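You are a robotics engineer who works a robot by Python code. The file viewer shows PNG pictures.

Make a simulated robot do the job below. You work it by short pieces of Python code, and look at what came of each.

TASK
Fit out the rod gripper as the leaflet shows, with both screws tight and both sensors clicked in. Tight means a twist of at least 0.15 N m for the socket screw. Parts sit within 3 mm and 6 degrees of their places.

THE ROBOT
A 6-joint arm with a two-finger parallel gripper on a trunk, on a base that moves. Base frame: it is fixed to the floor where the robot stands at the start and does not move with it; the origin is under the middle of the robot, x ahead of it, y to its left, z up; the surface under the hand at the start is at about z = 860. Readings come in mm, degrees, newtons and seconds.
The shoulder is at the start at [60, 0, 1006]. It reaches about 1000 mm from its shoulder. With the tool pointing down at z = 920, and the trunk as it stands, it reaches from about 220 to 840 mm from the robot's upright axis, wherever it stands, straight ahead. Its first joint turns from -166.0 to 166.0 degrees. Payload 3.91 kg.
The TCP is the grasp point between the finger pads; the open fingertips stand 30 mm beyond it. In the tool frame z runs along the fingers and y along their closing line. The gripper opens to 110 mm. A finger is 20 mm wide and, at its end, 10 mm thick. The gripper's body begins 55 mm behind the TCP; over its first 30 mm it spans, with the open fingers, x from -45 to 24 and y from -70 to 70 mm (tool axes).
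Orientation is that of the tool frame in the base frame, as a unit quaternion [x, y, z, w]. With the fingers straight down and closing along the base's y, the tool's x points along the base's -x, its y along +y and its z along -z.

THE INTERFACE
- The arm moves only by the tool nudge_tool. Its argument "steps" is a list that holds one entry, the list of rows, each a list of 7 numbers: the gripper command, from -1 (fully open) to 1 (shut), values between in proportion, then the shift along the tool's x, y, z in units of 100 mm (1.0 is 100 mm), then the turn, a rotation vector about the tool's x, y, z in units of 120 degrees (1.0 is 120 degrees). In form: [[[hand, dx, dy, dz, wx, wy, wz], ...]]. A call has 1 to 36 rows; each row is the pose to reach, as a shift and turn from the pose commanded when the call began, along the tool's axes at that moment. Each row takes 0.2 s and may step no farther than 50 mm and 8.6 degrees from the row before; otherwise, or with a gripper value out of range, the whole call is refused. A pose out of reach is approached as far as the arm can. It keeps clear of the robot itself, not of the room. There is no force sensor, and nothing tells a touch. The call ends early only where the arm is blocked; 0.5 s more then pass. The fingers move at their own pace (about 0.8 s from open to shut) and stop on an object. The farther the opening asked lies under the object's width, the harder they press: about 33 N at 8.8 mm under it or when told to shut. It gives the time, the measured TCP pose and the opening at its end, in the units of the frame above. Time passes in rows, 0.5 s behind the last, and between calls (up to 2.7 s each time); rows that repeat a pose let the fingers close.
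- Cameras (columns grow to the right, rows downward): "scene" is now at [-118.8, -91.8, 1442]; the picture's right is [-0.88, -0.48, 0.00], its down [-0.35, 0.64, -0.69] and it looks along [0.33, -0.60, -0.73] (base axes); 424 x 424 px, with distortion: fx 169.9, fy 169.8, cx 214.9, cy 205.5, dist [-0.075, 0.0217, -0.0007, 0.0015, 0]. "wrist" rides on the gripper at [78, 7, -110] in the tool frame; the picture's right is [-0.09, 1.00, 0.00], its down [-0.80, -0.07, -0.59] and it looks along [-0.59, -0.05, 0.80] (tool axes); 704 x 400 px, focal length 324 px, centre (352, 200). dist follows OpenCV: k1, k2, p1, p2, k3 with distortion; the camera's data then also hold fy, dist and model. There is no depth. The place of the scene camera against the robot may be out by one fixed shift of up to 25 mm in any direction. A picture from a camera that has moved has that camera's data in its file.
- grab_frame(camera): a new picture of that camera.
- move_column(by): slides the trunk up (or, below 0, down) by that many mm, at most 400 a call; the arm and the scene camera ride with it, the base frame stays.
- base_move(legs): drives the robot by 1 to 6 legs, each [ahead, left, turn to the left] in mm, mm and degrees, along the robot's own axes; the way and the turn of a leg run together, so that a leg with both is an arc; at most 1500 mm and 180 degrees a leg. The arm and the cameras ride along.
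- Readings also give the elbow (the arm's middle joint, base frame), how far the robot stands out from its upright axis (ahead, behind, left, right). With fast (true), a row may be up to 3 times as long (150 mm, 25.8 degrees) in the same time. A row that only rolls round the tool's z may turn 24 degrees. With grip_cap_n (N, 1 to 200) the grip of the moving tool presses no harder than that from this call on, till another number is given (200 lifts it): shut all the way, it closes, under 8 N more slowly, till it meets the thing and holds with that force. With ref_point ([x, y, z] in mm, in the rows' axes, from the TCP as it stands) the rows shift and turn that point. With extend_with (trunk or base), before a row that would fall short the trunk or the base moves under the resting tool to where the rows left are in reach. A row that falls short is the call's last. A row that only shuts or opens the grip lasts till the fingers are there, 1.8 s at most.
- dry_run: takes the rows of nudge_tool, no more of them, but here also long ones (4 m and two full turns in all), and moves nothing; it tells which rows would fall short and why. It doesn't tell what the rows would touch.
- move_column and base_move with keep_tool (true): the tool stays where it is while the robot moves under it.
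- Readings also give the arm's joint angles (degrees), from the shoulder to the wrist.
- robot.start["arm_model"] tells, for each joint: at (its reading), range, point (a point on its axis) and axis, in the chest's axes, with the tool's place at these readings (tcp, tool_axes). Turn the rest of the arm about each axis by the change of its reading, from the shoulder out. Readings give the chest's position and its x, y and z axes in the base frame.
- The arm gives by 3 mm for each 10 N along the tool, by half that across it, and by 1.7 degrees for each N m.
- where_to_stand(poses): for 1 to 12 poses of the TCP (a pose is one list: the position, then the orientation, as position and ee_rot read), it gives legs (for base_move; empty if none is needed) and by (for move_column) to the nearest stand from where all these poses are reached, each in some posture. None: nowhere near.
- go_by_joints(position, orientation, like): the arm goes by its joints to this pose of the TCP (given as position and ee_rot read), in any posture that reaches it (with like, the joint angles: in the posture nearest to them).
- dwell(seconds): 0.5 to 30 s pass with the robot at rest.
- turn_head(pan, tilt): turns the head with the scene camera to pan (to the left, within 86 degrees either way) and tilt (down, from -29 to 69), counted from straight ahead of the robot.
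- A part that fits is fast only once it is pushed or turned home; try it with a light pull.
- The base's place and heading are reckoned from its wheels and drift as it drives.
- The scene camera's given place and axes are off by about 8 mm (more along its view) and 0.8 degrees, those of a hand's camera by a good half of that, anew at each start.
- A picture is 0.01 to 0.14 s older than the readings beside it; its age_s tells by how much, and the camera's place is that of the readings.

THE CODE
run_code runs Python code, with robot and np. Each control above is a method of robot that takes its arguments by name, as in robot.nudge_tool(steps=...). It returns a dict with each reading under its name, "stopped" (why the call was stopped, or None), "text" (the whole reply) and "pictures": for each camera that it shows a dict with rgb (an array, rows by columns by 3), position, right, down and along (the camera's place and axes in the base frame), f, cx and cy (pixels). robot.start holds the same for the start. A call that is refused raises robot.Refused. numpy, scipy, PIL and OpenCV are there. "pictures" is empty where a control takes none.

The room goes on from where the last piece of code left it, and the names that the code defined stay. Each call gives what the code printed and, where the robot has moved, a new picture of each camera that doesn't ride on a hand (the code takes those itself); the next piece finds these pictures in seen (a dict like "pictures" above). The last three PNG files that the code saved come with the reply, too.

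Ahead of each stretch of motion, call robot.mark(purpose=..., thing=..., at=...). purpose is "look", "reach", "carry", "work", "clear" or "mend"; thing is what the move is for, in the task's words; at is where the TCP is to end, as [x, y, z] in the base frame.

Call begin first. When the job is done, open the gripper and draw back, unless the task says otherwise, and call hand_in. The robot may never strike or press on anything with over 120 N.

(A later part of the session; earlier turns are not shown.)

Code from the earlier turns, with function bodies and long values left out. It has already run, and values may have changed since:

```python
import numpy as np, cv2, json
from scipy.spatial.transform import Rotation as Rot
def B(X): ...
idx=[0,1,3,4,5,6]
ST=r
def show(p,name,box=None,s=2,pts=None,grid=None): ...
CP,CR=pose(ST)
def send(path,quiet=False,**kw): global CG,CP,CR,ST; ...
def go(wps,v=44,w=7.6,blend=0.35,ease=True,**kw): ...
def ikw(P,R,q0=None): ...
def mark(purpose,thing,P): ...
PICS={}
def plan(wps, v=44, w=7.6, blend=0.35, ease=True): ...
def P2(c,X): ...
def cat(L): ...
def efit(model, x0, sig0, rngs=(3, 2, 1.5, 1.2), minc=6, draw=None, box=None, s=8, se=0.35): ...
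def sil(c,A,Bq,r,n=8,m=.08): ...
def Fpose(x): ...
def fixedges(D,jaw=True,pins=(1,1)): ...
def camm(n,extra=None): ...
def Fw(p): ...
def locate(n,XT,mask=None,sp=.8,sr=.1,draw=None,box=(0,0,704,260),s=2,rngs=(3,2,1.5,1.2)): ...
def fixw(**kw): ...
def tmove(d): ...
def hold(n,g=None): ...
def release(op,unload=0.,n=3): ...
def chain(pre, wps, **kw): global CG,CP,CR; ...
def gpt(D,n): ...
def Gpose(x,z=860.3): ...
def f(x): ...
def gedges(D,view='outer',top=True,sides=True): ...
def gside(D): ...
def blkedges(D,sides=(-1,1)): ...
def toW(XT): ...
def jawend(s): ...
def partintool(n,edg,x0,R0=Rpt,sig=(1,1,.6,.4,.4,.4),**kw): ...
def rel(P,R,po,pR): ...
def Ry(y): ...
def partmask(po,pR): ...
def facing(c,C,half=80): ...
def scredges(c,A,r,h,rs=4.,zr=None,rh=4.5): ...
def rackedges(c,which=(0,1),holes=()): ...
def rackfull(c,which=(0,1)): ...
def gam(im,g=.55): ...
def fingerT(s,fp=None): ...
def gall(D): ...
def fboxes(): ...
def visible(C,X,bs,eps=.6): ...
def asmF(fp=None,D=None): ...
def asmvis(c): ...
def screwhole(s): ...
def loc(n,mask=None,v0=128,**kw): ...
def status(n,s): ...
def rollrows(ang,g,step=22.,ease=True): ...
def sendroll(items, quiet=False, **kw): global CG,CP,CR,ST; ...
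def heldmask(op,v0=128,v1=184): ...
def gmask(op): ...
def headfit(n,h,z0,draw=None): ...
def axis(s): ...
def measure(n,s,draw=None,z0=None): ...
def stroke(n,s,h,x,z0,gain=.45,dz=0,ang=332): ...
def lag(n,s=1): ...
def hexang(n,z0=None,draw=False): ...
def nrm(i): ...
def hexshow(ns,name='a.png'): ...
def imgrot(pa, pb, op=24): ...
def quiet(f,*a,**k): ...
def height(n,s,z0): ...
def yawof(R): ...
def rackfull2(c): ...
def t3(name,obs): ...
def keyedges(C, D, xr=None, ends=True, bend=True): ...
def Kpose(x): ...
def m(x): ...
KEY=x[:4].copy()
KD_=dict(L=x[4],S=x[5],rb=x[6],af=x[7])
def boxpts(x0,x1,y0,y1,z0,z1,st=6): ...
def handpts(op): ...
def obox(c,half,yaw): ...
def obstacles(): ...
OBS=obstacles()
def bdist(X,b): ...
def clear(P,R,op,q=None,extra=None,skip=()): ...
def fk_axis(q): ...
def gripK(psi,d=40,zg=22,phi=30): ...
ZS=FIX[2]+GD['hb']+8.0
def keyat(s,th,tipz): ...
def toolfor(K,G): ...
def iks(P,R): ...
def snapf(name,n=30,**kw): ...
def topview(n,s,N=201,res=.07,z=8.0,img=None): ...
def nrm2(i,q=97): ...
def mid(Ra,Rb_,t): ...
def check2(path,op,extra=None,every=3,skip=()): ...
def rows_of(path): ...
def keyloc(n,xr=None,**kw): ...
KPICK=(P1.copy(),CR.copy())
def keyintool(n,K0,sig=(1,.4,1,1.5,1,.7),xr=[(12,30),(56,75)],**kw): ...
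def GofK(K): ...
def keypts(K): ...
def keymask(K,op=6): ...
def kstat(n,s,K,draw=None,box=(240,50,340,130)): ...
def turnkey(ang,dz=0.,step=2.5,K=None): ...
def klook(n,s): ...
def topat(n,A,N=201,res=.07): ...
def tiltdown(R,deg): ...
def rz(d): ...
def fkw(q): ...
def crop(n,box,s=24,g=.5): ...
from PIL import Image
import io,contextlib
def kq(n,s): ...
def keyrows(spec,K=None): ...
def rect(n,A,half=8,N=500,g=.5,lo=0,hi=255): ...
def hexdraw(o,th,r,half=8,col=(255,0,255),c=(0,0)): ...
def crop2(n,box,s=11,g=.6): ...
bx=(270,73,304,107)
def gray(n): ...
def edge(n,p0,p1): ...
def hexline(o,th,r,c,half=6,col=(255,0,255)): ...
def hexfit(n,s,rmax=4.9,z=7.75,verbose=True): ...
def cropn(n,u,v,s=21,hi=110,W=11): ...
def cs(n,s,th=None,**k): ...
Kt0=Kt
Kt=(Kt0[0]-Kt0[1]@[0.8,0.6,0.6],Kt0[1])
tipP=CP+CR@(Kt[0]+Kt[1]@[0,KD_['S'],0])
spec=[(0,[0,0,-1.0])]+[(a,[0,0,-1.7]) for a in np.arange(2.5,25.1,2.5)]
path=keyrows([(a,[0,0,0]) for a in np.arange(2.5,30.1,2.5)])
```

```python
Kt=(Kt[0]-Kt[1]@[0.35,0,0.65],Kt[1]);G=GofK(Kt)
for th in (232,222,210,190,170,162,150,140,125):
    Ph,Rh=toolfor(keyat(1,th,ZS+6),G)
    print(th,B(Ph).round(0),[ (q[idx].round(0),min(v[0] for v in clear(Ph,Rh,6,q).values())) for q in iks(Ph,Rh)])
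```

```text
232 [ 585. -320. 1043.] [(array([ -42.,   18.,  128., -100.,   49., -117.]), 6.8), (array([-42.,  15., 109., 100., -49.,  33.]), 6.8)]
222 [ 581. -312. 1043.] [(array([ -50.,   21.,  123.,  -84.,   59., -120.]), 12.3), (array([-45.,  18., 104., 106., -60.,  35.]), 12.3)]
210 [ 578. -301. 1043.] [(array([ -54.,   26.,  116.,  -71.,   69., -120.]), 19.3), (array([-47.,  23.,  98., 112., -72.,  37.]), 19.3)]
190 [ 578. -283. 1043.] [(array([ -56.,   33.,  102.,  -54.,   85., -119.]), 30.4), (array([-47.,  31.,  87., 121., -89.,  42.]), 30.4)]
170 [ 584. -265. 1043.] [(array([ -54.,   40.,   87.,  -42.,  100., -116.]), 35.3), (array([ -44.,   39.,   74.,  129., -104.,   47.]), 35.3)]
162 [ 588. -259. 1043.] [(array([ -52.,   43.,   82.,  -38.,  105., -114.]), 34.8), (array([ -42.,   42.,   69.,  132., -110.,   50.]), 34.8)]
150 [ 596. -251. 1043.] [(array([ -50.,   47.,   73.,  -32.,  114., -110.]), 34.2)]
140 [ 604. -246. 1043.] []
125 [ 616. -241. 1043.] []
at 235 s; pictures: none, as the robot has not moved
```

```python
for th in (226,221,215):
    P_,R_=toolfor(keyat(1,th,ZS-5),G);q=iks(P_,R_)[0];print(th,clear(P_,R_,6,q))
for k in ('fix7','fix8','fix9','fix10','fix11','fix12','fix13'): print(k,OBS[k] if not isinstance(OBS[k],tuple) else [np.round(x,1).tolist() if np.ndim(x)<2 else '' for x in OBS[k]])
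Ph,Rh=toolfor(keyat(1,221,ZS+6),G)
qa=np.array(ST['joint angles'],float);qe=[q for q in iks(Ph,Rh) if q[4]<0][0]
for bend in (0,15):
    wps=[(CP+[0,0,8],CR,1.0,6),(CP+[0,0,36],CR,1.0,22)]
    for t in np.linspace(0,1,7)[1:-1]:
        q=qa+(qe-qa)*t;q[5]+=bend*np.sin(np.pi*t)
        _,R=fkw(q)
        P=CP+(Ph-CP)*t+[0,0,48+25*np.sin(np.pi*t)]
        wps.append((P,R,1.0))
    wps+=[(Ph+[0,0,28],Rh,1.0),(Ph,Rh,1.0,12)]
    path=plan(wps);print('bend',bend,len(path))
    check2(path,6,keypts(Kt),every=2)
    if bend==0: path0=path
```

```text
226 {'fing': (5.6, 'fix11'), 'body': (89.8, 'fix11'), 'back': (119.0, 'sens0'), 'cam': (133.2, 'fix7'), 'wrist': (175.0, 'fix7'), 'arm': (184.5, 'table')}
221 {'fing': (7.8, 'fix11'), 'body': (90.3, 'fix7'), 'back': (112.8, 'sens0'), 'cam': (132.8, 'fix7'), 'wrist': (174.4, 'fix7'), 'arm': (183.6, 'table')}
215 {'fing': (11.3, 'fix11'), 'body': (89.6, 'fix7'), 'back': (106.5, 'sens0'), 'cam': (132.5, 'fix7'), 'wrist': (167.8, 'sens0'), 'arm': (182.2, 'table')}
fix7 [[308.5, -630.6, 968.6], [17.8, 32.9, 17.8], '']
fix8 [[296.8, -644.9, 989.6], [17.9, 3.4, 26.8], '']
fix9 [[304.4, -658.3, 989.6], [3.5, 8.8, 26.8], '']
fix10 [[298.2, -662.1, 989.6], [5.9, 1.9, 26.8], '']
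fix11 [[282.2, -640.0, 989.6], [3.4, 8.8, 26.8], '']
fix12 [[279.6, -646.9, 989.6], [5.9, 1.9, 26.8], '']
fix13 [[265.3, -611.2, 917.3], [18.4, 13.8, 12.5], '']
bend 0 47
0 [ 616. -516. 1033.] [ 25.  16. 109.  82.  50. -14.] 0.0 dq 0 held (3.5, 'fix0')
2 [ 616. -516. 1059.] [ 24.  13. 108.  78.  50.  -7.] 0.0 dq 5 held (29.7, 'fix0')
4 [ 614. -507. 1074.] [ 22.  12. 104.  67.  54.  -5.] 0.0 dq 5 held (32.2, 'fix1')
6 [ 613. -497. 1082.] [ 18.  12. 100.  57.  59.  -7.] 0.0 dq 5 held (31.9, 'fix1')
8 [ 611. -486. 1090.] [14. 12. 96. 48. 64. -9.] 0.0 dq 5 held (36.4, 'fix1')
10 [ 609. -476. 1095.] [ 10.  13.  92.  40.  69. -14.] 0.0 dq 3 held (41.7, 'fix1')
12 [ 607. -466. 1099.] [  6.  14.  89.  34.  74. -20.] 0.0 dq 3 held (45.6, 'fix1')
14 [ 605. -456. 1102.] [  1.  15.  86.  27.  78. -27.] 0.0 dq 3 held (48.6, 'fix1')
16 [ 604. -446. 1105.] [ -4.  16.  84.  20.  82. -34.] 0.0 dq 4 held (50.4, 'fix1')
18 [ 602. -436. 1107.] [ -8.  17.  83.  15.  85. -42.] 0.0 dq 4 held (49.7, 'fix1')
20 [ 600. -426. 1108.] [-13.  18.  82.   8.  88. -50.] 0.0 dq 4 held (48.5, 'fix1')
22 [ 598. -416. 1110.] [-17.  19.  82.   2.  89. -59.] 0.0 dq 4 held (47.8, 'fix1')
24 [ 597. -406. 1110.] [-22.  19.  82.  -4.  90. -68.] 0.0 dq 4 held (46.4, 'fix1')
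26 [ 595. -396. 1109.] [-27.  20.  84. -11.  90. -76.] 0.0 dq 4 held (46.0, 'fix1')
28 [ 593. -386. 1109.] [-31.  20.  86. -17.  89. -85.] 0.0 dq 4 held (48.1, 'fix1')
30 [ 592. -376. 1108.] [-35.  20.  89. -23.  87. -93.] 0.0 dq 4 held (50.0, 'fix4')
32 [ 590. -366. 1106.] [ -39.   20.   92.  -30.   85. -100.] 0.0 dq 4 held (54.8, 'fix4')
34 [ 588. -356. 1104.] [ -43.   19.   96.  -37.   82. -108.] 0.0 dq 4 held (54.6, 'fix10')
36 [ 586. -346. 1102.] [ -46.   18.  101.  -44.   78. -115.] 0.0 dq 3 held (46.4, 'fix10')
38 [ 585. -336. 1094.] [ -49.   18.  107.  -53.   73. -119.] 0.0 dq 5 held (37.8, 'fix8')
40 [ 583. -326. 1085.] [ -51.   18.  113.  -63.   69. -122.] 0.0 dq 5 held (29.7, 'fix8')
42 [ 581. -315. 1076.] [ -51.   18.  118.  -74.   64. -125.] 0.0 dq 6 held (31.5, 'fix8')
44 [ 580. -311. 1058.] [ -50.   20.  122.  -81.   60. -123.] 0.0 dq 3 fing (21.4, 'fix11')
46 [ 580. -311. 1043.] [ -50.   22.  123.  -83.   60. -120.] 0.0 dq 1 fing (12.9, 'fix11')
bend 15 47
0 [ 616. -516. 1033.] [ 25.  16. 109.  82.  50. -14.] 0.0 dq 0 held (3.5, 'fix0')
2 [ 616. -516. 1058.] [ 24.  13. 108.  78.  50.  -7.] 0.0 dq 5 held (28.9, 'fix0')
4 [ 614. -508. 1073.] [ 23.  12. 104.  68.  56.  -6.] 0.0 dq 5 held (31.6, 'fix1')
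6 [ 613. -498. 1081.] [20. 13. 99. 59. 64. -8.] 0.0 dq 4 held (30.9, 'fix1')
8 [ 611. -488. 1089.] [ 16.  15.  94.  51.  70. -11.] 0.0 dq 4 held (36.2, 'fix1')
10 [ 609. -478. 1095.] [ 13.  16.  89.  44.  77. -15.] 0.0 dq 4 held (43.0, 'fix1')
12 [ 607. -468. 1098.] [  9.  18.  85.  38.  84. -21.] 0.0 dq 3 held (48.4, 'fix1')
14 [ 606. -457. 1101.] [  4.  20.  81.  31.  90. -27.] 0.0 dq 3 held (52.6, 'fix1')
16 [ 604. -447. 1105.] [ -1.  22.  78.  25.  95. -34.] 0.0 dq 3 held (55.4, 'fix1')
18 [ 602. -437. 1106.] [ -6.  24.  76.  18.  99. -42.] 0.0 dq 4 held (55.4, 'fix1')
20 [ 600. -427. 1108.] [-11.  25.  75.  11. 102. -50.] 0.0 dq 4 held (54.1, 'fix1')
22 [ 599. -417. 1110.] [-16.  26.  75.   4. 104. -59.] 0.0 dq 4 held (52.1, 'fix1')
24 [ 597. -406. 1110.] [-21.  26.  76.  -3. 104. -67.] 0.0 dq 4 held (49.5, 'fix1')
26 [ 595. -396. 1109.] [-26.  27.  78. -10. 104. -76.] 0.0 dq 4 held (47.7, 'fix1')
28 [ 593. -386. 1109.] [-31.  26.  81. -18. 102. -85.] 0.0 dq 4 held (48.1, 'fix1')
30 [ 591. -375. 1108.] [-36.  26.  84. -25.  98. -93.] 0.0 dq 4 held (49.6, 'fix5')
32 [ 590. -365. 1106.] [ -40.   25.   89.  -32.   94. -100.] 0.0 dq 4 held (51.4, 'fix5')
34 [ 588. -355. 1104.] [ -44.   24.   94.  -39.   90. -107.] 0.0 dq 4 held (58.8, 'fix9')
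36 [ 586. -345. 1102.] [ -47.   22.  100.  -46.   84. -113.] 0.0 dq 4 held (47.9, 'fix10')
38 [ 584. -335. 1093.] [ -50.   21.  106.  -54.   78. -118.] 0.0 dq 4 held (37.5, 'fix9')
40 [ 583. -325. 1084.] [ -51.   20.  112.  -64.   72. -121.] 0.0 dq 5 held (28.7, 'fix8')
42 [ 581. -315. 1075.] [ -51.   19.  118.  -74.   64. -125.] 0.0 dq 6 held (30.9, 'fix8')
44 [ 580. -311. 1058.] [ -50.   20.  122.  -81.   60. -123.] 0.0 dq 2 fing (21.2, 'fix11')
46 [ 580. -311. 1043.] [ -50.   22.  123.  -83.   60. -120.] 0.0 dq 1 fing (12.9, 'fix11')
at 235 s; pictures: none, as the robot has not moved
```

```python
bend=-25
wps=[(CP+[0,0,8],CR,1.0,6),(CP+[0,0,36],CR,1.0,22)]
for t in np.linspace(0,1,7)[1:-1]:
    q=qa+(qe-qa)*t;q[5]+=bend*np.sin(np.pi*t)
    _,R=fkw(q)
    P=CP+(Ph-CP)*t+[0,0,48+25*np.sin(np.pi*t)]
    wps.append((P,R,1.0))
wps+=[(Ph+[0,0,28],Rh,1.0),(Ph,Rh,1.0,12)]
path=plan(wps);print(len(path))
def ok(path,op,extra,mincl,skipfirst=0,skiplast=0,skip=()):
    q=ST['joint angles'];worst=1e9;mdq=0;me=0
    for i,(P,R,g) in enumerate(path):
        q2,e=ikw(P,R,q);mdq=max(mdq,np.abs(q2-np.array(q)).max());q=q2;me=max(me,e)
        if skipfirst<=i<len(path)-skiplast: worst=min(worst,min(v[0] for v in clear(P,R,op,q,extra,skip).values()))
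    print('rows',len(path),'clear',worst,'dq',round(mdq,1),'ikerr',round(me,2),'end q',q[idx].round(0));return worst>=mincl and mdq<20 and me<1
if ok(path,6,keypts(Kt),10,2):
    d=robot.dry_run(steps=[rows_of(path[:36])]);print(d['text'][:300])
    if d['text'].startswith('every row'):
        mark('carry','hex key to the left socket screw for a last turn',Ph)
        send(path)
        snapf('kl0',n=12);kq('kl0',1)
        show(PICS['kl0'],'a.png',box=(200,20,420,200),s=5)
```

```text
49
rows 49 clear 12.9 dq 6.1 ikerr 0.0 end q [ -50.   22.  123.  -83.   60. -120.]
every row is in reach
t 243.8 at [ 587.2  -357.84 1105.8 ] err [-1.31  0.48  1.23] rot err [-0.02  0.08  0.13] open 5.6 q [-39.8, 11.7, 0.0, 101.0, -32.0, 67.0, -109.5] stopped None
t 246.7 at [ 580.23 -310.04 1043.  ] err [-0.02  0.74 -0.38] rot err [-0.04 -0.36 -0.1 ] open 5.6 q [-50.2, 21.5, 0.0, 123.0, -83.3, 60.1, -119.2] stopped None
kl0 th 220.9 Kt(key axes) [-0.92 -6.83 -0.34] K2 [-0.71 -7.51 -0.8 ] off [0.03 1.14 0.5 ] rot [-0.19 -0.45 -0.14]
at 247 s; pictures: scene, a.png
```

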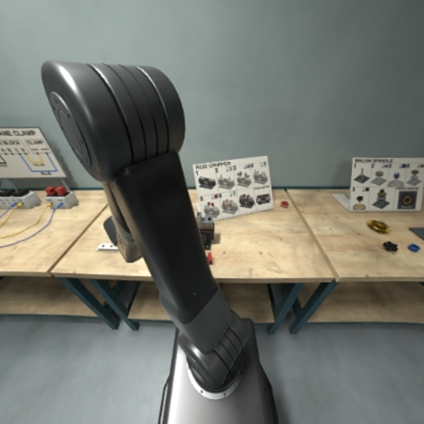

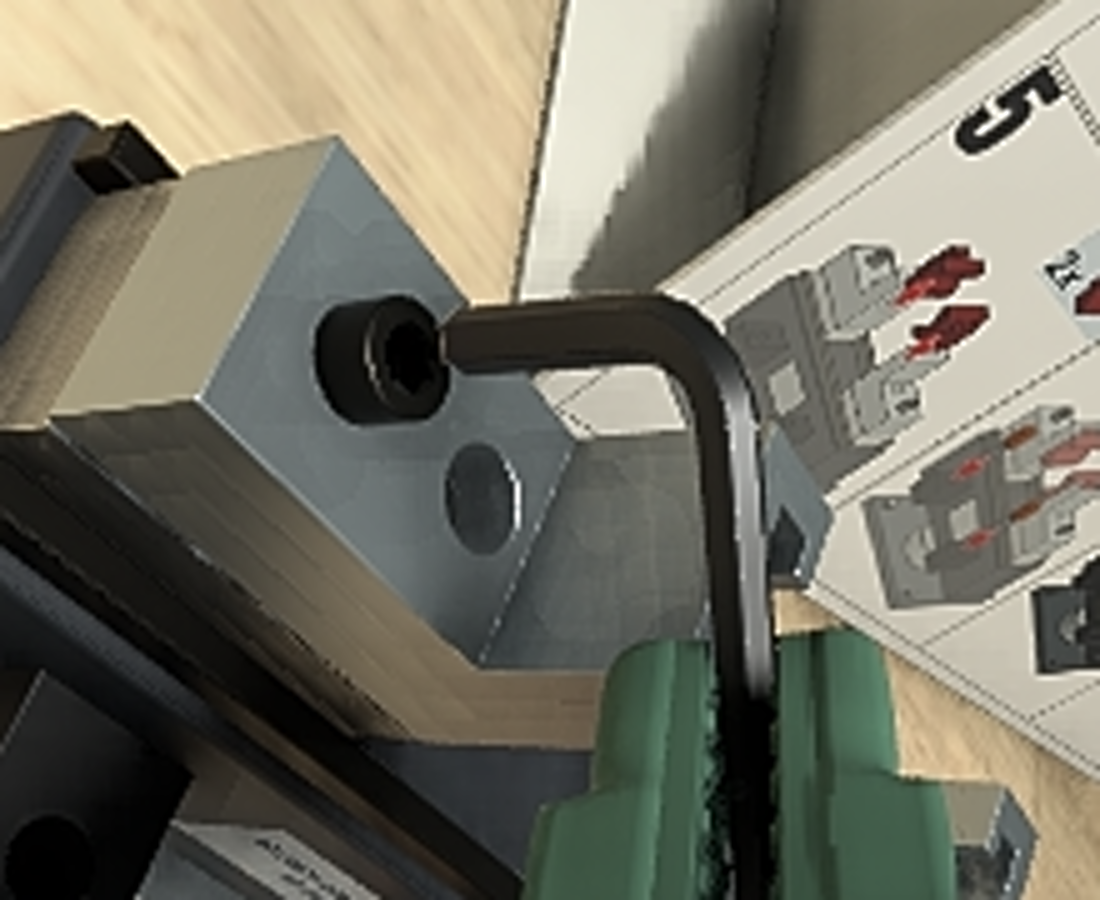

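```python
def kaxes(th):
    kx=np.array([np.cos(np.radians(th)),np.sin(np.radians(th)),0]);return kx,np.array([-kx[1],kx[0],0])
kx,kz=kaxes(221)
mark('work','left socket screw: set the hex key in',CP+[0,0,-11])
d=kx*0.9+kz*0.5
send(keyrows([(0,d*.6+[0,0,-2]),(0,d+[0,0,-4.2]),(0,d+[0,0,-5.8])]))
snapf('kl1',n=12);kq('kl1',1)
Image.fromarray(np.hstack([crop2(n,bx) for n in ('k8','kr8','kl0','kl1')])).save('a.png')
```

```text
t 247.7 at [ 579.78 -310.76 1038.3 ] err [-0.12  0.98  0.72] rot err [ 0.15 -0.39 -0.12] open 5.6 q [-49.9, 22.2, 0.0, 123.5, -84.1, 59.8, -117.9] stopped None
kl1 th 220.9 Kt(key axes) [-0.16 -1.3   0.26] K2 [ 0.11 -1.81 -0.11] off [0.27 1.14 0.79] rot [-0.19 -0.44 -0.13]
at 248 s; pictures: scene, a.png
```

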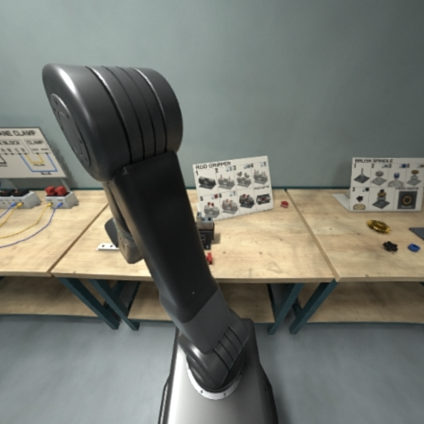

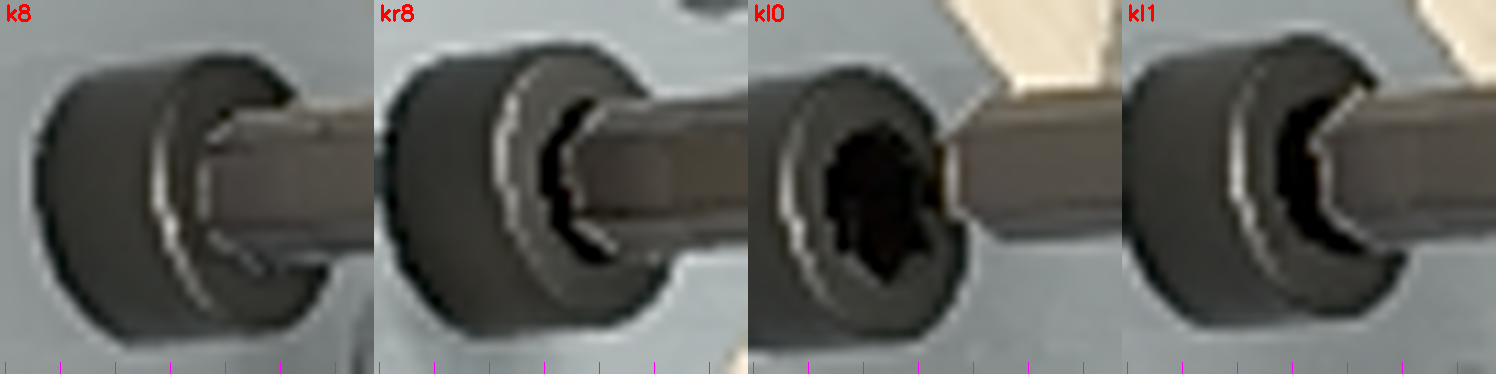

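```python
d=kx*0.1-kz*0.3
send(keyrows([(0,d+[0,0,-1.0]),(0,d+[0,0,-2.0]),(-1,d+[0,0,-3.2]),(-2,d+[0,0,-4.3])]))
snapf('kl2',n=12);kq('kl2',1)
Image.fromarray(np.hstack([crop2(n,bx) for n in ('k8','kr10','kl1','kl2')])).save('a.png')
```

```text
t 248.9 at [ 578.06 -311.97 1037.6 ] err [-2.25  1.33  4.32] rot err [ 0.34 -0.46 -0.13] open 5.6 q [-48.9, 21.8, 0.0, 124.8, -87.2, 57.9, -116.6] stopped None
kl2 th 222.9 Kt(key axes) [ 0.22  0.53 -1.25] K2 [ 0.61  0.67 -3.33] off [-0.86  1.61  3.03] rot [ 0.11 -0.57 -0.13]
at 249 s; pictures: scene, a.png
```

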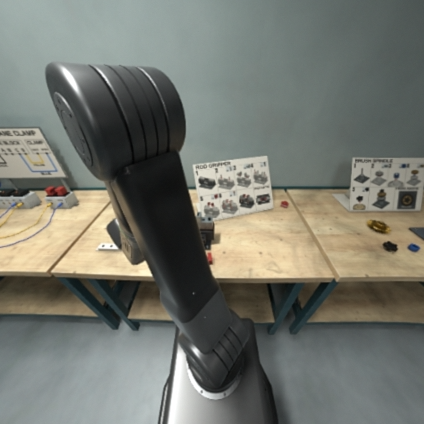

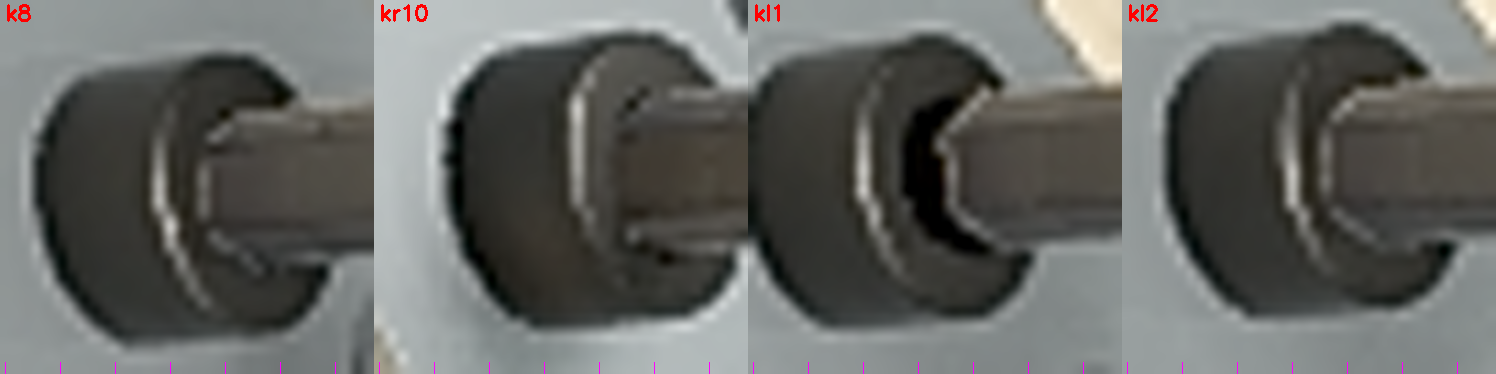

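```python
kx,kz=kaxes(223);d=-kx*0.2+kz*1.0
send(keyrows([(0,[0,0,2.2]),(0,d*.7+[0,0,3.6]),(0,d+[0,0,3.4]),(0,d+[0,0,2.6])]))
snapf('kl3',n=12);kq('kl3',1)
Image.fromarray(np.hstack([crop2(n,bx) for n in ('k8','kl1','kl2','kl3')])).save('a.png')
```

```text
t 250.0 at [ 580.52 -312.21 1036.3 ] err [-0.62  1.68  0.42] rot err [ 0.09  0.18 -0.2 ] open 5.6 q [-48.7, 21.5, 0.0, 124.5, -86.6, 57.6, -117.9] stopped None
kl3 th 222.9 Kt(key axes) [ 0.08  0.7  -0.15] K2 [ 0.31  0.61 -1.64] off [-0.38  1.63  0.86] rot [-0.13  0.02 -0.1 ]
at 250 s; pictures: scene, a.png
```

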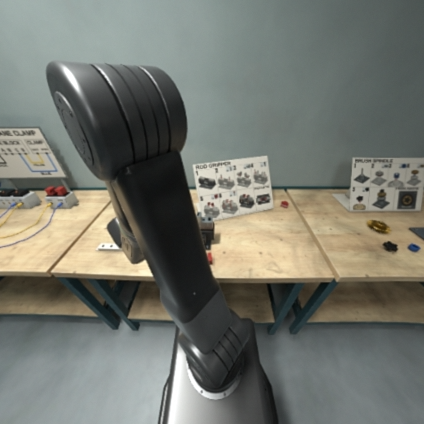

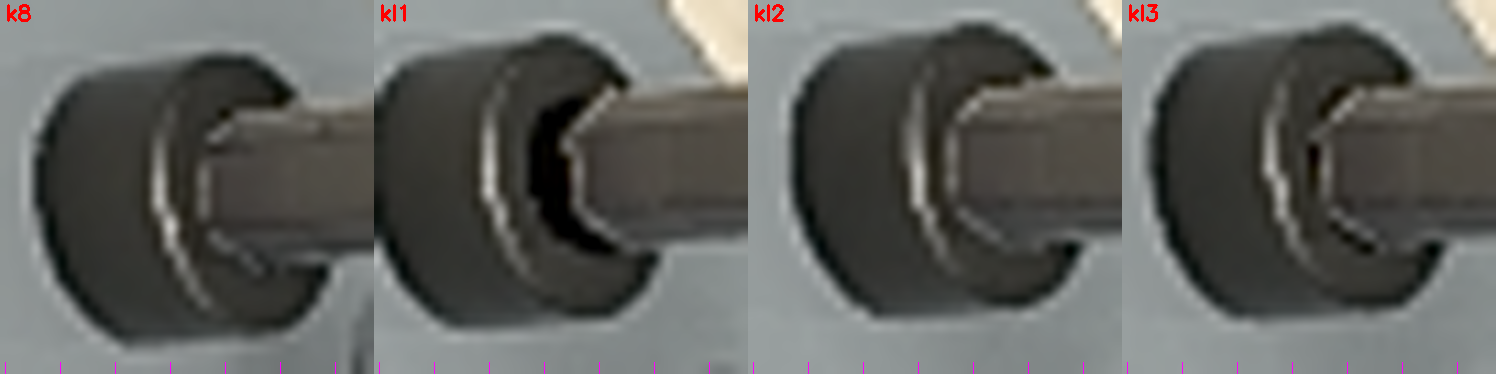

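```python
send(keyrows([(0,[0,0,-0.9]),(0,[0,0,-1.8]),(1.5,[0,0,-2.5]),(3,[0,0,-3.0])]))
snapf('kl4',n=12);kq('kl4',1)
Image.fromarray(np.hstack([crop2(n,bx) for n in ('k8','k9','kl3','kl4')])).save('a.png')
```

```text
t 251.3 at [ 579.57 -309.67 1033.7 ] err [-0.57  1.64  0.82] rot err [-0.04  0.11  0.06] open 5.6 q [-50.3, 23.0, 0.0, 123.2, -83.2, 60.3, -117.6] stopped None
kl4 th 220.1 Kt(key axes) [ 0.09  3.18 -0.06] K2 [ 0.42  3.26 -1.78] off [-0.41  1.56  1.28] rot [-0.33 -0.17  0.06]
at 251 s; pictures: scene, a.png
```

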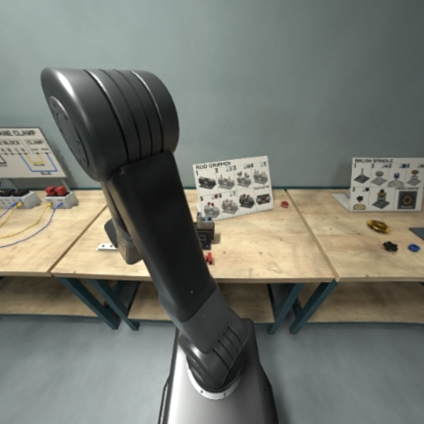

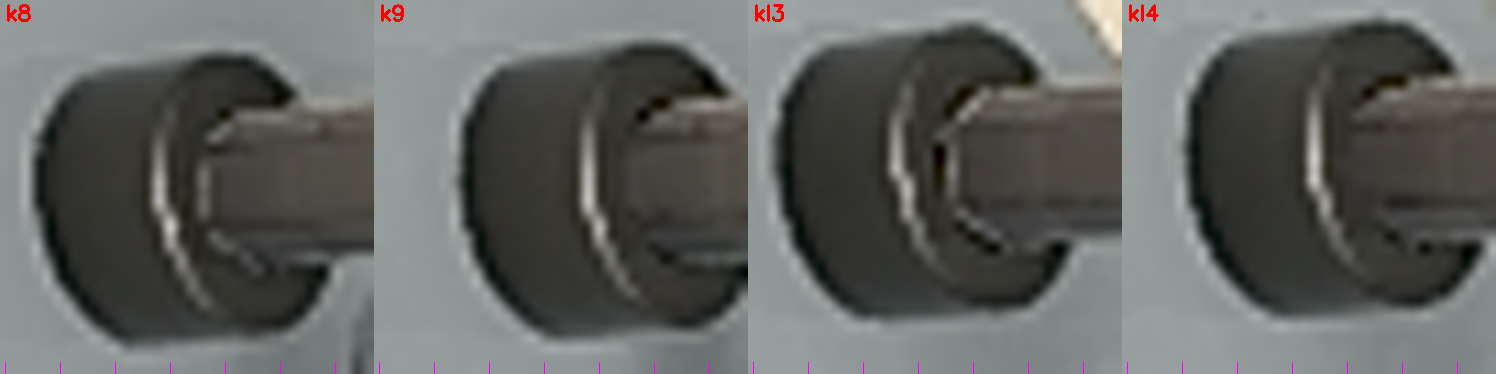

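```python
tipP=CP+CR@(Kt[0]+Kt[1]@[0,KD_['S'],0])
mark('work','left socket screw: tighten with the hex key',tipP+rz(-35)@(CP-tipP))
send(keyrows([(1.5,[0,0,-1.1])]+[(a,[0,0,-1.9]) for a in np.arange(3,25.1,2.75)]))
snapf('kl5',n=12);kq('kl5',1)
show(PICS['kl5'],'a.png',box=(200,20,420,200),s=5)
```

```text
t 253.7 at [ 576.25 -288.35 1033.6 ] err [-1.05  0.23  2.62] rot err [-0.23  0.31  0.24] open 5.7 q [-55.9, 32.1, 0.0, 106.8, -58.4, 80.1, -118.7] stopped None
kl5 th 195.2 Kt(key axes) [-0.3   5.02  1.33] K2 [ 0.53  5.68 -0.59] off [0.7  0.49 1.71] rot [-0.67  0.42  0.17]
at 254 s; pictures: scene, a.png
```

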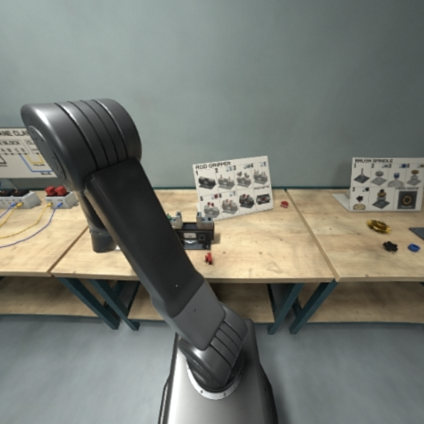

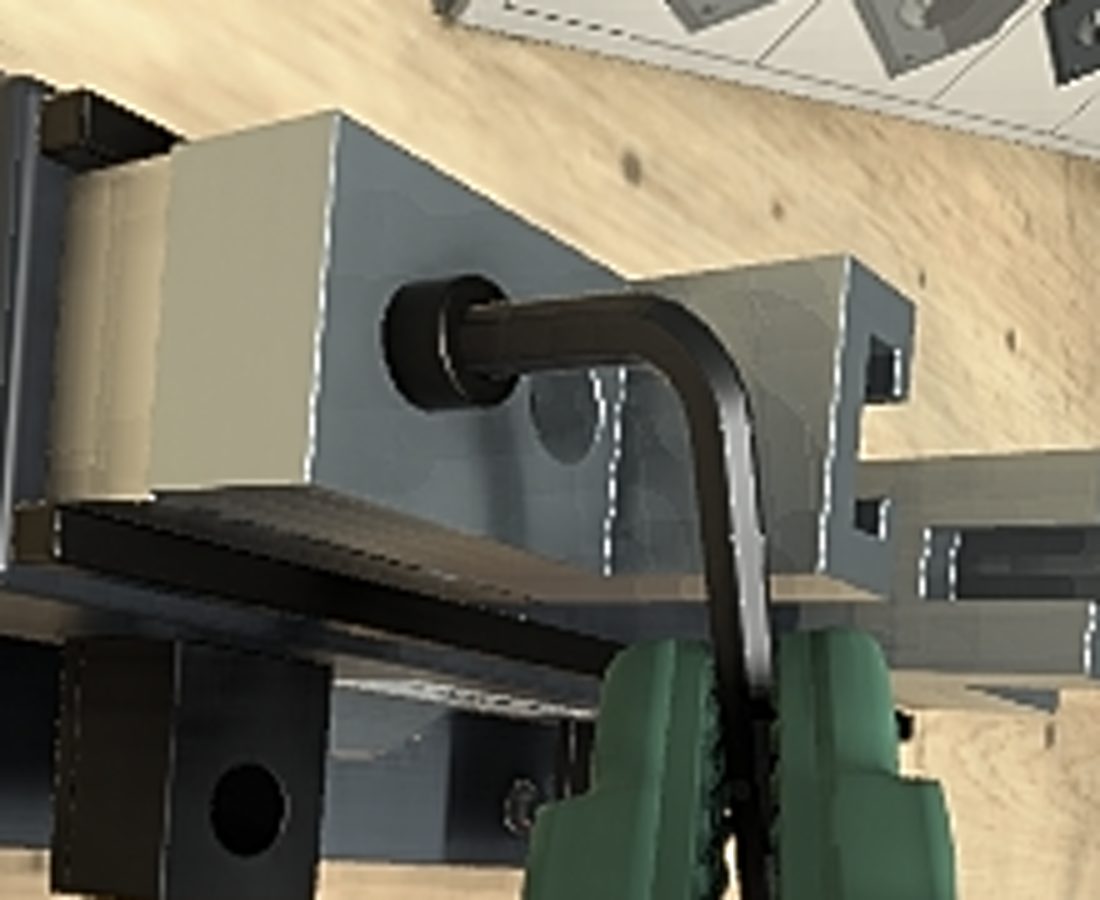

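```python
send(keyrows([(a,[0,0,0]) for a in np.arange(2.5,15.1,2.5)]))
snapf('kl6',n=12);kq('kl6',1)
send(keyrows([(-2,[0,0,0]),(-4,[0,0,0]),(-6,[0,0,0])]))
snapf('kl7',n=12);kq('kl7',1)
Image.fromarray(np.hstack([crop2(n,(272,70,365,170),4) for n in ('kl4','kl5','kl6','kl7')])).save('a.png')
```

```text
t 255.4 at [ 578.71 -276.98 1033.5 ] err [-1.66 -1.85  2.52] rot err [-0.45  0.58  0.66] open 5.8 q [-55.2, 37.3, 0.0, 96.3, -48.5, 90.9, -117.4] stopped None
kl6 th 180.7 Kt(key axes) [-0.38  5.1   2.29] K2 [ 0.27  5.56 -0.07] off [ 0.5  -1.    1.77] rot [-0.68  0.78  0.66]
t 256.4 at [ 576.92 -280.38 1031.4 ] err [-1.8   0.03  0.42] rot err [-0.55 -0.09 -0.01] open 5.3 q [-55.8, 35.7, 0.0, 100.3, -52.0, 87.1, -117.3] stopped None
kl7 th 185.7 Kt(key axes) [0.49 5.91 1.28] K2 [ 0.1   5.08 -0.98] off [-0.38  0.81  0.5 ] rot [-0.75  0.19 -0.27]
at 256 s; pictures: scene, a.png
```

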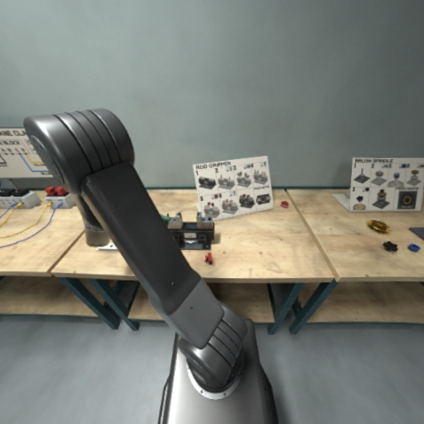

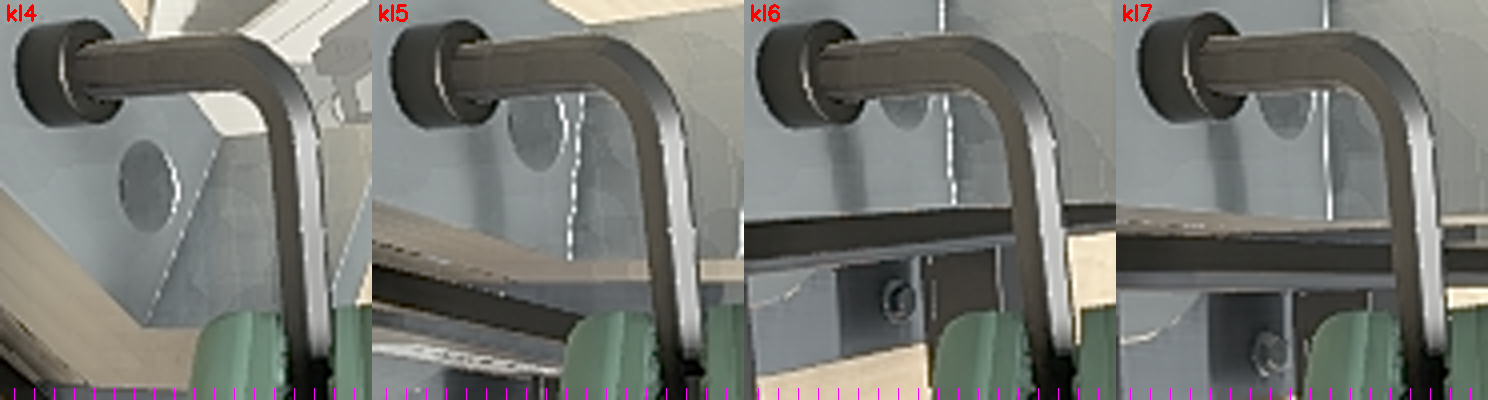

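```python
print(KEY)
Pk,Rk=KPICK;print(B(Pk+Rk@Kt0[0]),[B(Rk@Kt0[1][:,i]) for i in range(3)])
for k in ('kplate','rest1','rest2','rack','sens0','sens1','red1','plate'): print(k,B(OBS[k][0]),np.round(OBS[k][1],1))
Image.fromarray(np.vstack([np.hstack([PICS['k1']['rgb'],PICS['k2']['rgb']]),np.hstack([PICS['k3']['rgb'],PICS['rack1']['rgb']])])).save('a.png')
```

```text
[ 679.39 -143.48  881.08   -1.69]
[ 678.06 -142.11  878.39] [array([0.03, 1.  , 0.  ]), array([ 1.  , -0.03,  0.  ]), array([ 0.,  0., -1.])]
kplate [ 695.  -103.   861.5] [35.  66.   1.5]
rest1 [ 694.  -143.5  869. ] [30.  8.  9.]
rest2 [696.5 -63.3 869. ] [30.  8.  9.]
rack [576. -76. 869.] [ 16. 120.   9.]
sens0 [ 573.5 -176.4  891. ] [ 8.5  8.5 31. ]
sens1 [ 573.5 -136.3  891. ] [ 8.5  8.5 31. ]
red1 [ 515. -455.  876.] [24. 24. 16.]
plate [ 627.3  -377.81  865.83] [66. 88.  6.]
at 256 s; pictures: a.png
```

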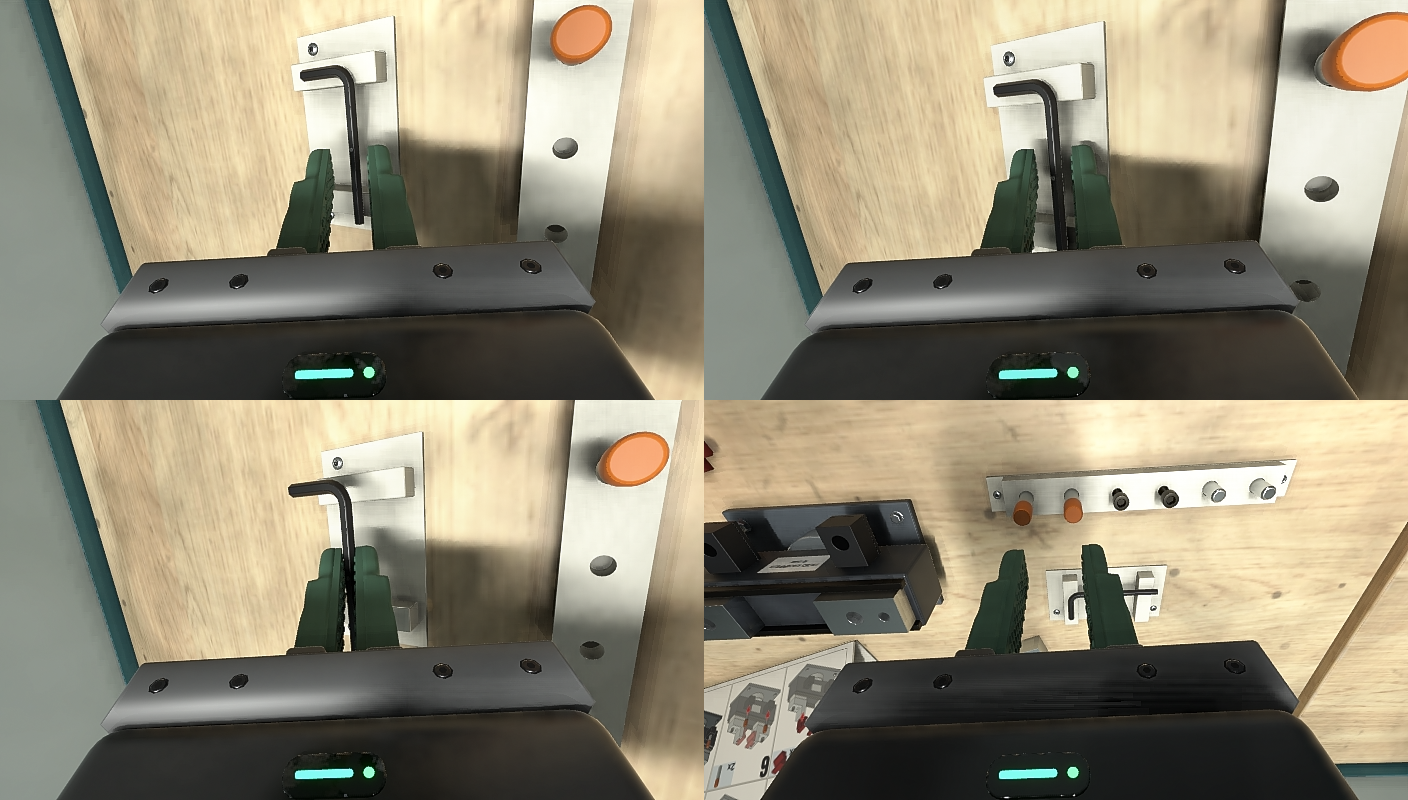

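```python
def slipK(K,deg,piv=np.array([0,0,24.])):
    Q=Rot.from_euler('y',deg,degrees=True).as_matrix();return piv+Q@(K[0]-piv),Q@K[1]
tipof=lambda K:K[0]+K[1]@[0,KD_['S'],0]
Kn=slipK(Kt0,4.0);print(Kt0[1].T@(tipof(Kn)-tipof(Kt0)))
KREST=(Pk+Rk@Kt0[0],Rk@Kt0[1])
Pr,Rr=toolfor(KREST,GofK(Kn))
Phov=Pr+[0,0,22]
wps=[(CP+[0,0,8],CR,1.0,6),(CP+[0,0,26],CR,1.0,20),(CP+(Phov-CP)*0.4+[0,0,68],mid(CR,Rr,.4),1.0),(CP+(Phov-CP)*0.85+[0,0,40],mid(CR,Rr,.9),1.0),(Phov,Rr,1.0,25)]
path=plan(wps);check2(path,6,keypts(Kn),every=2)
if ok(path,6,keypts(Kn),12,2):
    d=robot.dry_run(steps=[rows_of(path[:36])]);print(d['text'][:300])
    if d['text'].startswith('every row'):
        mark('carry','hex key back to its rests',Pr)
        send(path)
        snapf('kp0',n=8)
        Kn2=keyintool('kp0',Kn,sig=(1,.4,1,1.5,2,1),xr=[(12,30),(56,70)],draw='b.png',box=(260,60,400,250),s=5)
        show(PICS['kp0'],'a.png',s=2)
```

```text
[-1.04 -1.42 -2.47]
0 [ 579. -280. 1033.] [ -56.   36.  100.  -52.   87. -117.] 0.0 dq 0 held (4.3, 'fix7')
2 [ 579. -280. 1054.] [ -56.   34.   99.  -52.   89. -120.] 0.0 dq 2 held (25.3, 'fix7')
4 [ 589. -260. 1056.] [ -55.   35.   93.  -48.   90. -111.] 0.0 dq 5 held (32.8, 'fix7')
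6 [ 599. -238. 1056.] [ -55.   36.   87.  -44.   90. -100.] 0.0 dq 5 held (44.0, 'fix7')
8 [ 610. -217. 1055.] [-54.  37.  82. -40.  89. -89.] 0.0 dq 6 fing (59.7, 'fix7')
10 [ 619. -196. 1045.] [-54.  39.  79. -37.  87. -77.] 0.0 dq 7 fing (67.4, 'fix7')
12 [ 629. -177. 1027.] [-54.  40.  78. -35.  82. -63.] 0.0 dq 7 held (71.2, 'fix7')
14 [ 638. -157. 1009.] [-54.  42.  77. -34.  77. -49.] 0.0 dq 7 held (66.7, 'sens1')
16 [ 648. -138.  991.] [-54.  43.  77. -35.  71. -34.] 0.0 dq 8 fing (72.4, 'sens1')
18 [ 657. -118.  968.] [-54.  45.  77. -37.  64. -19.] 0.0 dq 7 fing (57.5, 'rest1')
20 [667. -98. 927.] [-55.  50.  77. -40.  59.  -7.] 0.0 dq 6 fing (27.3, 'rest1')
21 [668. -95. 921.] [-55.  51.  77. -41.  58.  -4.] 0.0 dq 2 held (22.4, 'rest1')
rows 22 clear 22.4 dq 7.9 ikerr 0.0 end q [-55.  51.  77. -41.  58.  -4.]
every row is in reach
t 261.6 at [667.96 -94.11 921.3 ] err [-0.3   0.83  0.72] rot err [ 0.26 -0.02  0.19] open 5.3 q [-54.7, 50.3, 0.0, 77.4, -40.9, 57.5, -4.6] stopped None
fit [ 0.38 -0.09  0.18  0.34 -0.48  0.64] sd [0.26 0.08 0.76 0.48 0.36 0.25] n 43 med 0.13
tip in tool [ 34.88 -27.58  50.78]
at 262 s; pictures: scene, b.png, a.png
```

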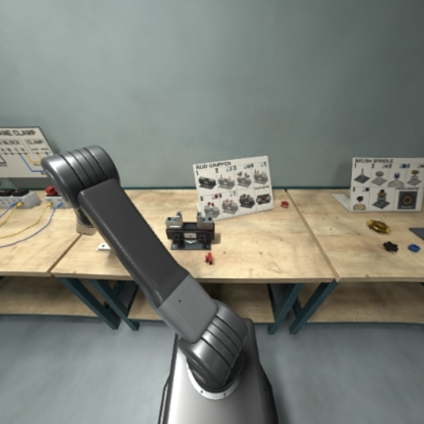

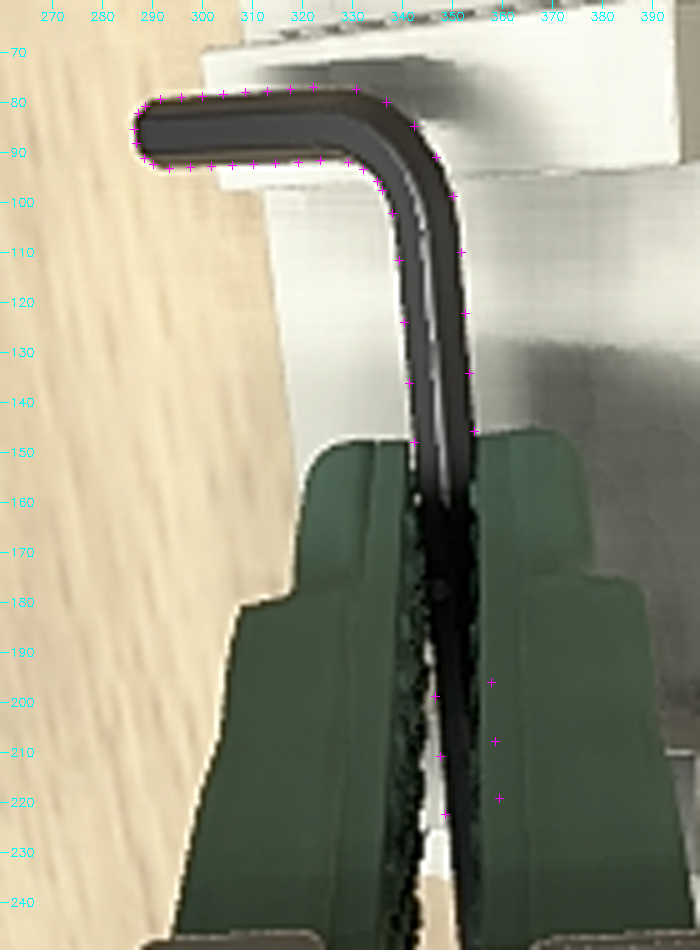

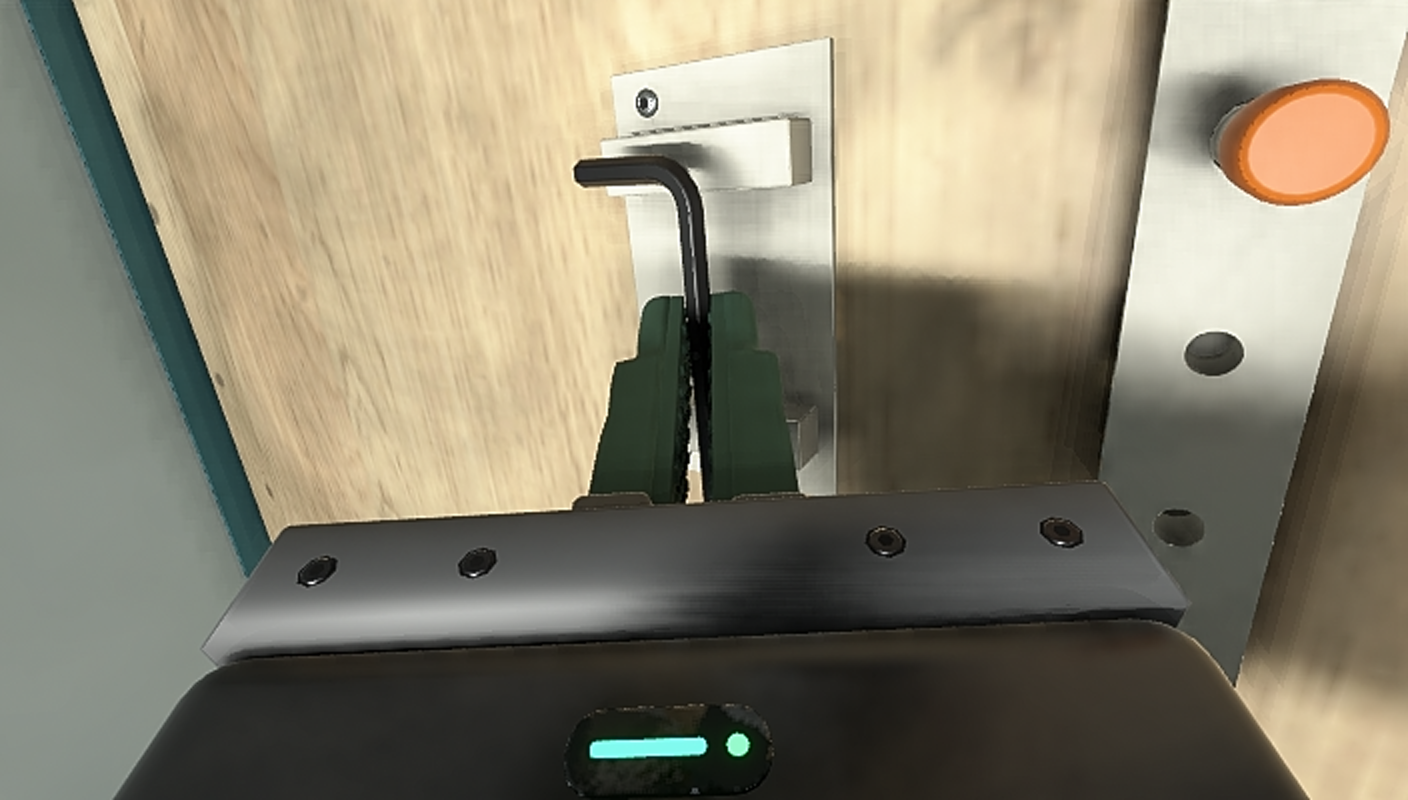

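```python
Pr,Rr=toolfor(KREST,GofK(Kn2))
go([(Pr+[0,0,5],Rr,1.0,10),(Pr+[0,0,0.3],Rr,1.0,3)],ease=False)
snapf('kp1',n=8)
print('pick err',B(PICS['k2']['P']-PICS['k2']['CP']),B(PICS['k2']['CP']),B(KPICK[0]))
def kview(n,box=(270,30,420,160)):
    x0,y0,x1,y1=box;return cv2.resize(PICS[n]['rgb'][y0:y1,x0:x1],None,fx=5,fy=5,interpolation=cv2.INTER_CUBIC)
Image.fromarray(np.hstack([kview('k2'),kview('kp1')])).save('a.png')
```

```text
t 262.9 at [668.37 -94.8  901.4 ] err [0.41 0.01 2.52] rot err [ 0.2  -0.14 -0.  ] open 5.3 q [-54.6, 51.8, 0.0, 78.9, -42.8, 54.6, -2.1] stopped None
pick err [1.01 0.48 2.22] [669.18 -93.38 898.48] [668.57 -93.36 898.13]
at 263 s; pictures: scene, a.png
```

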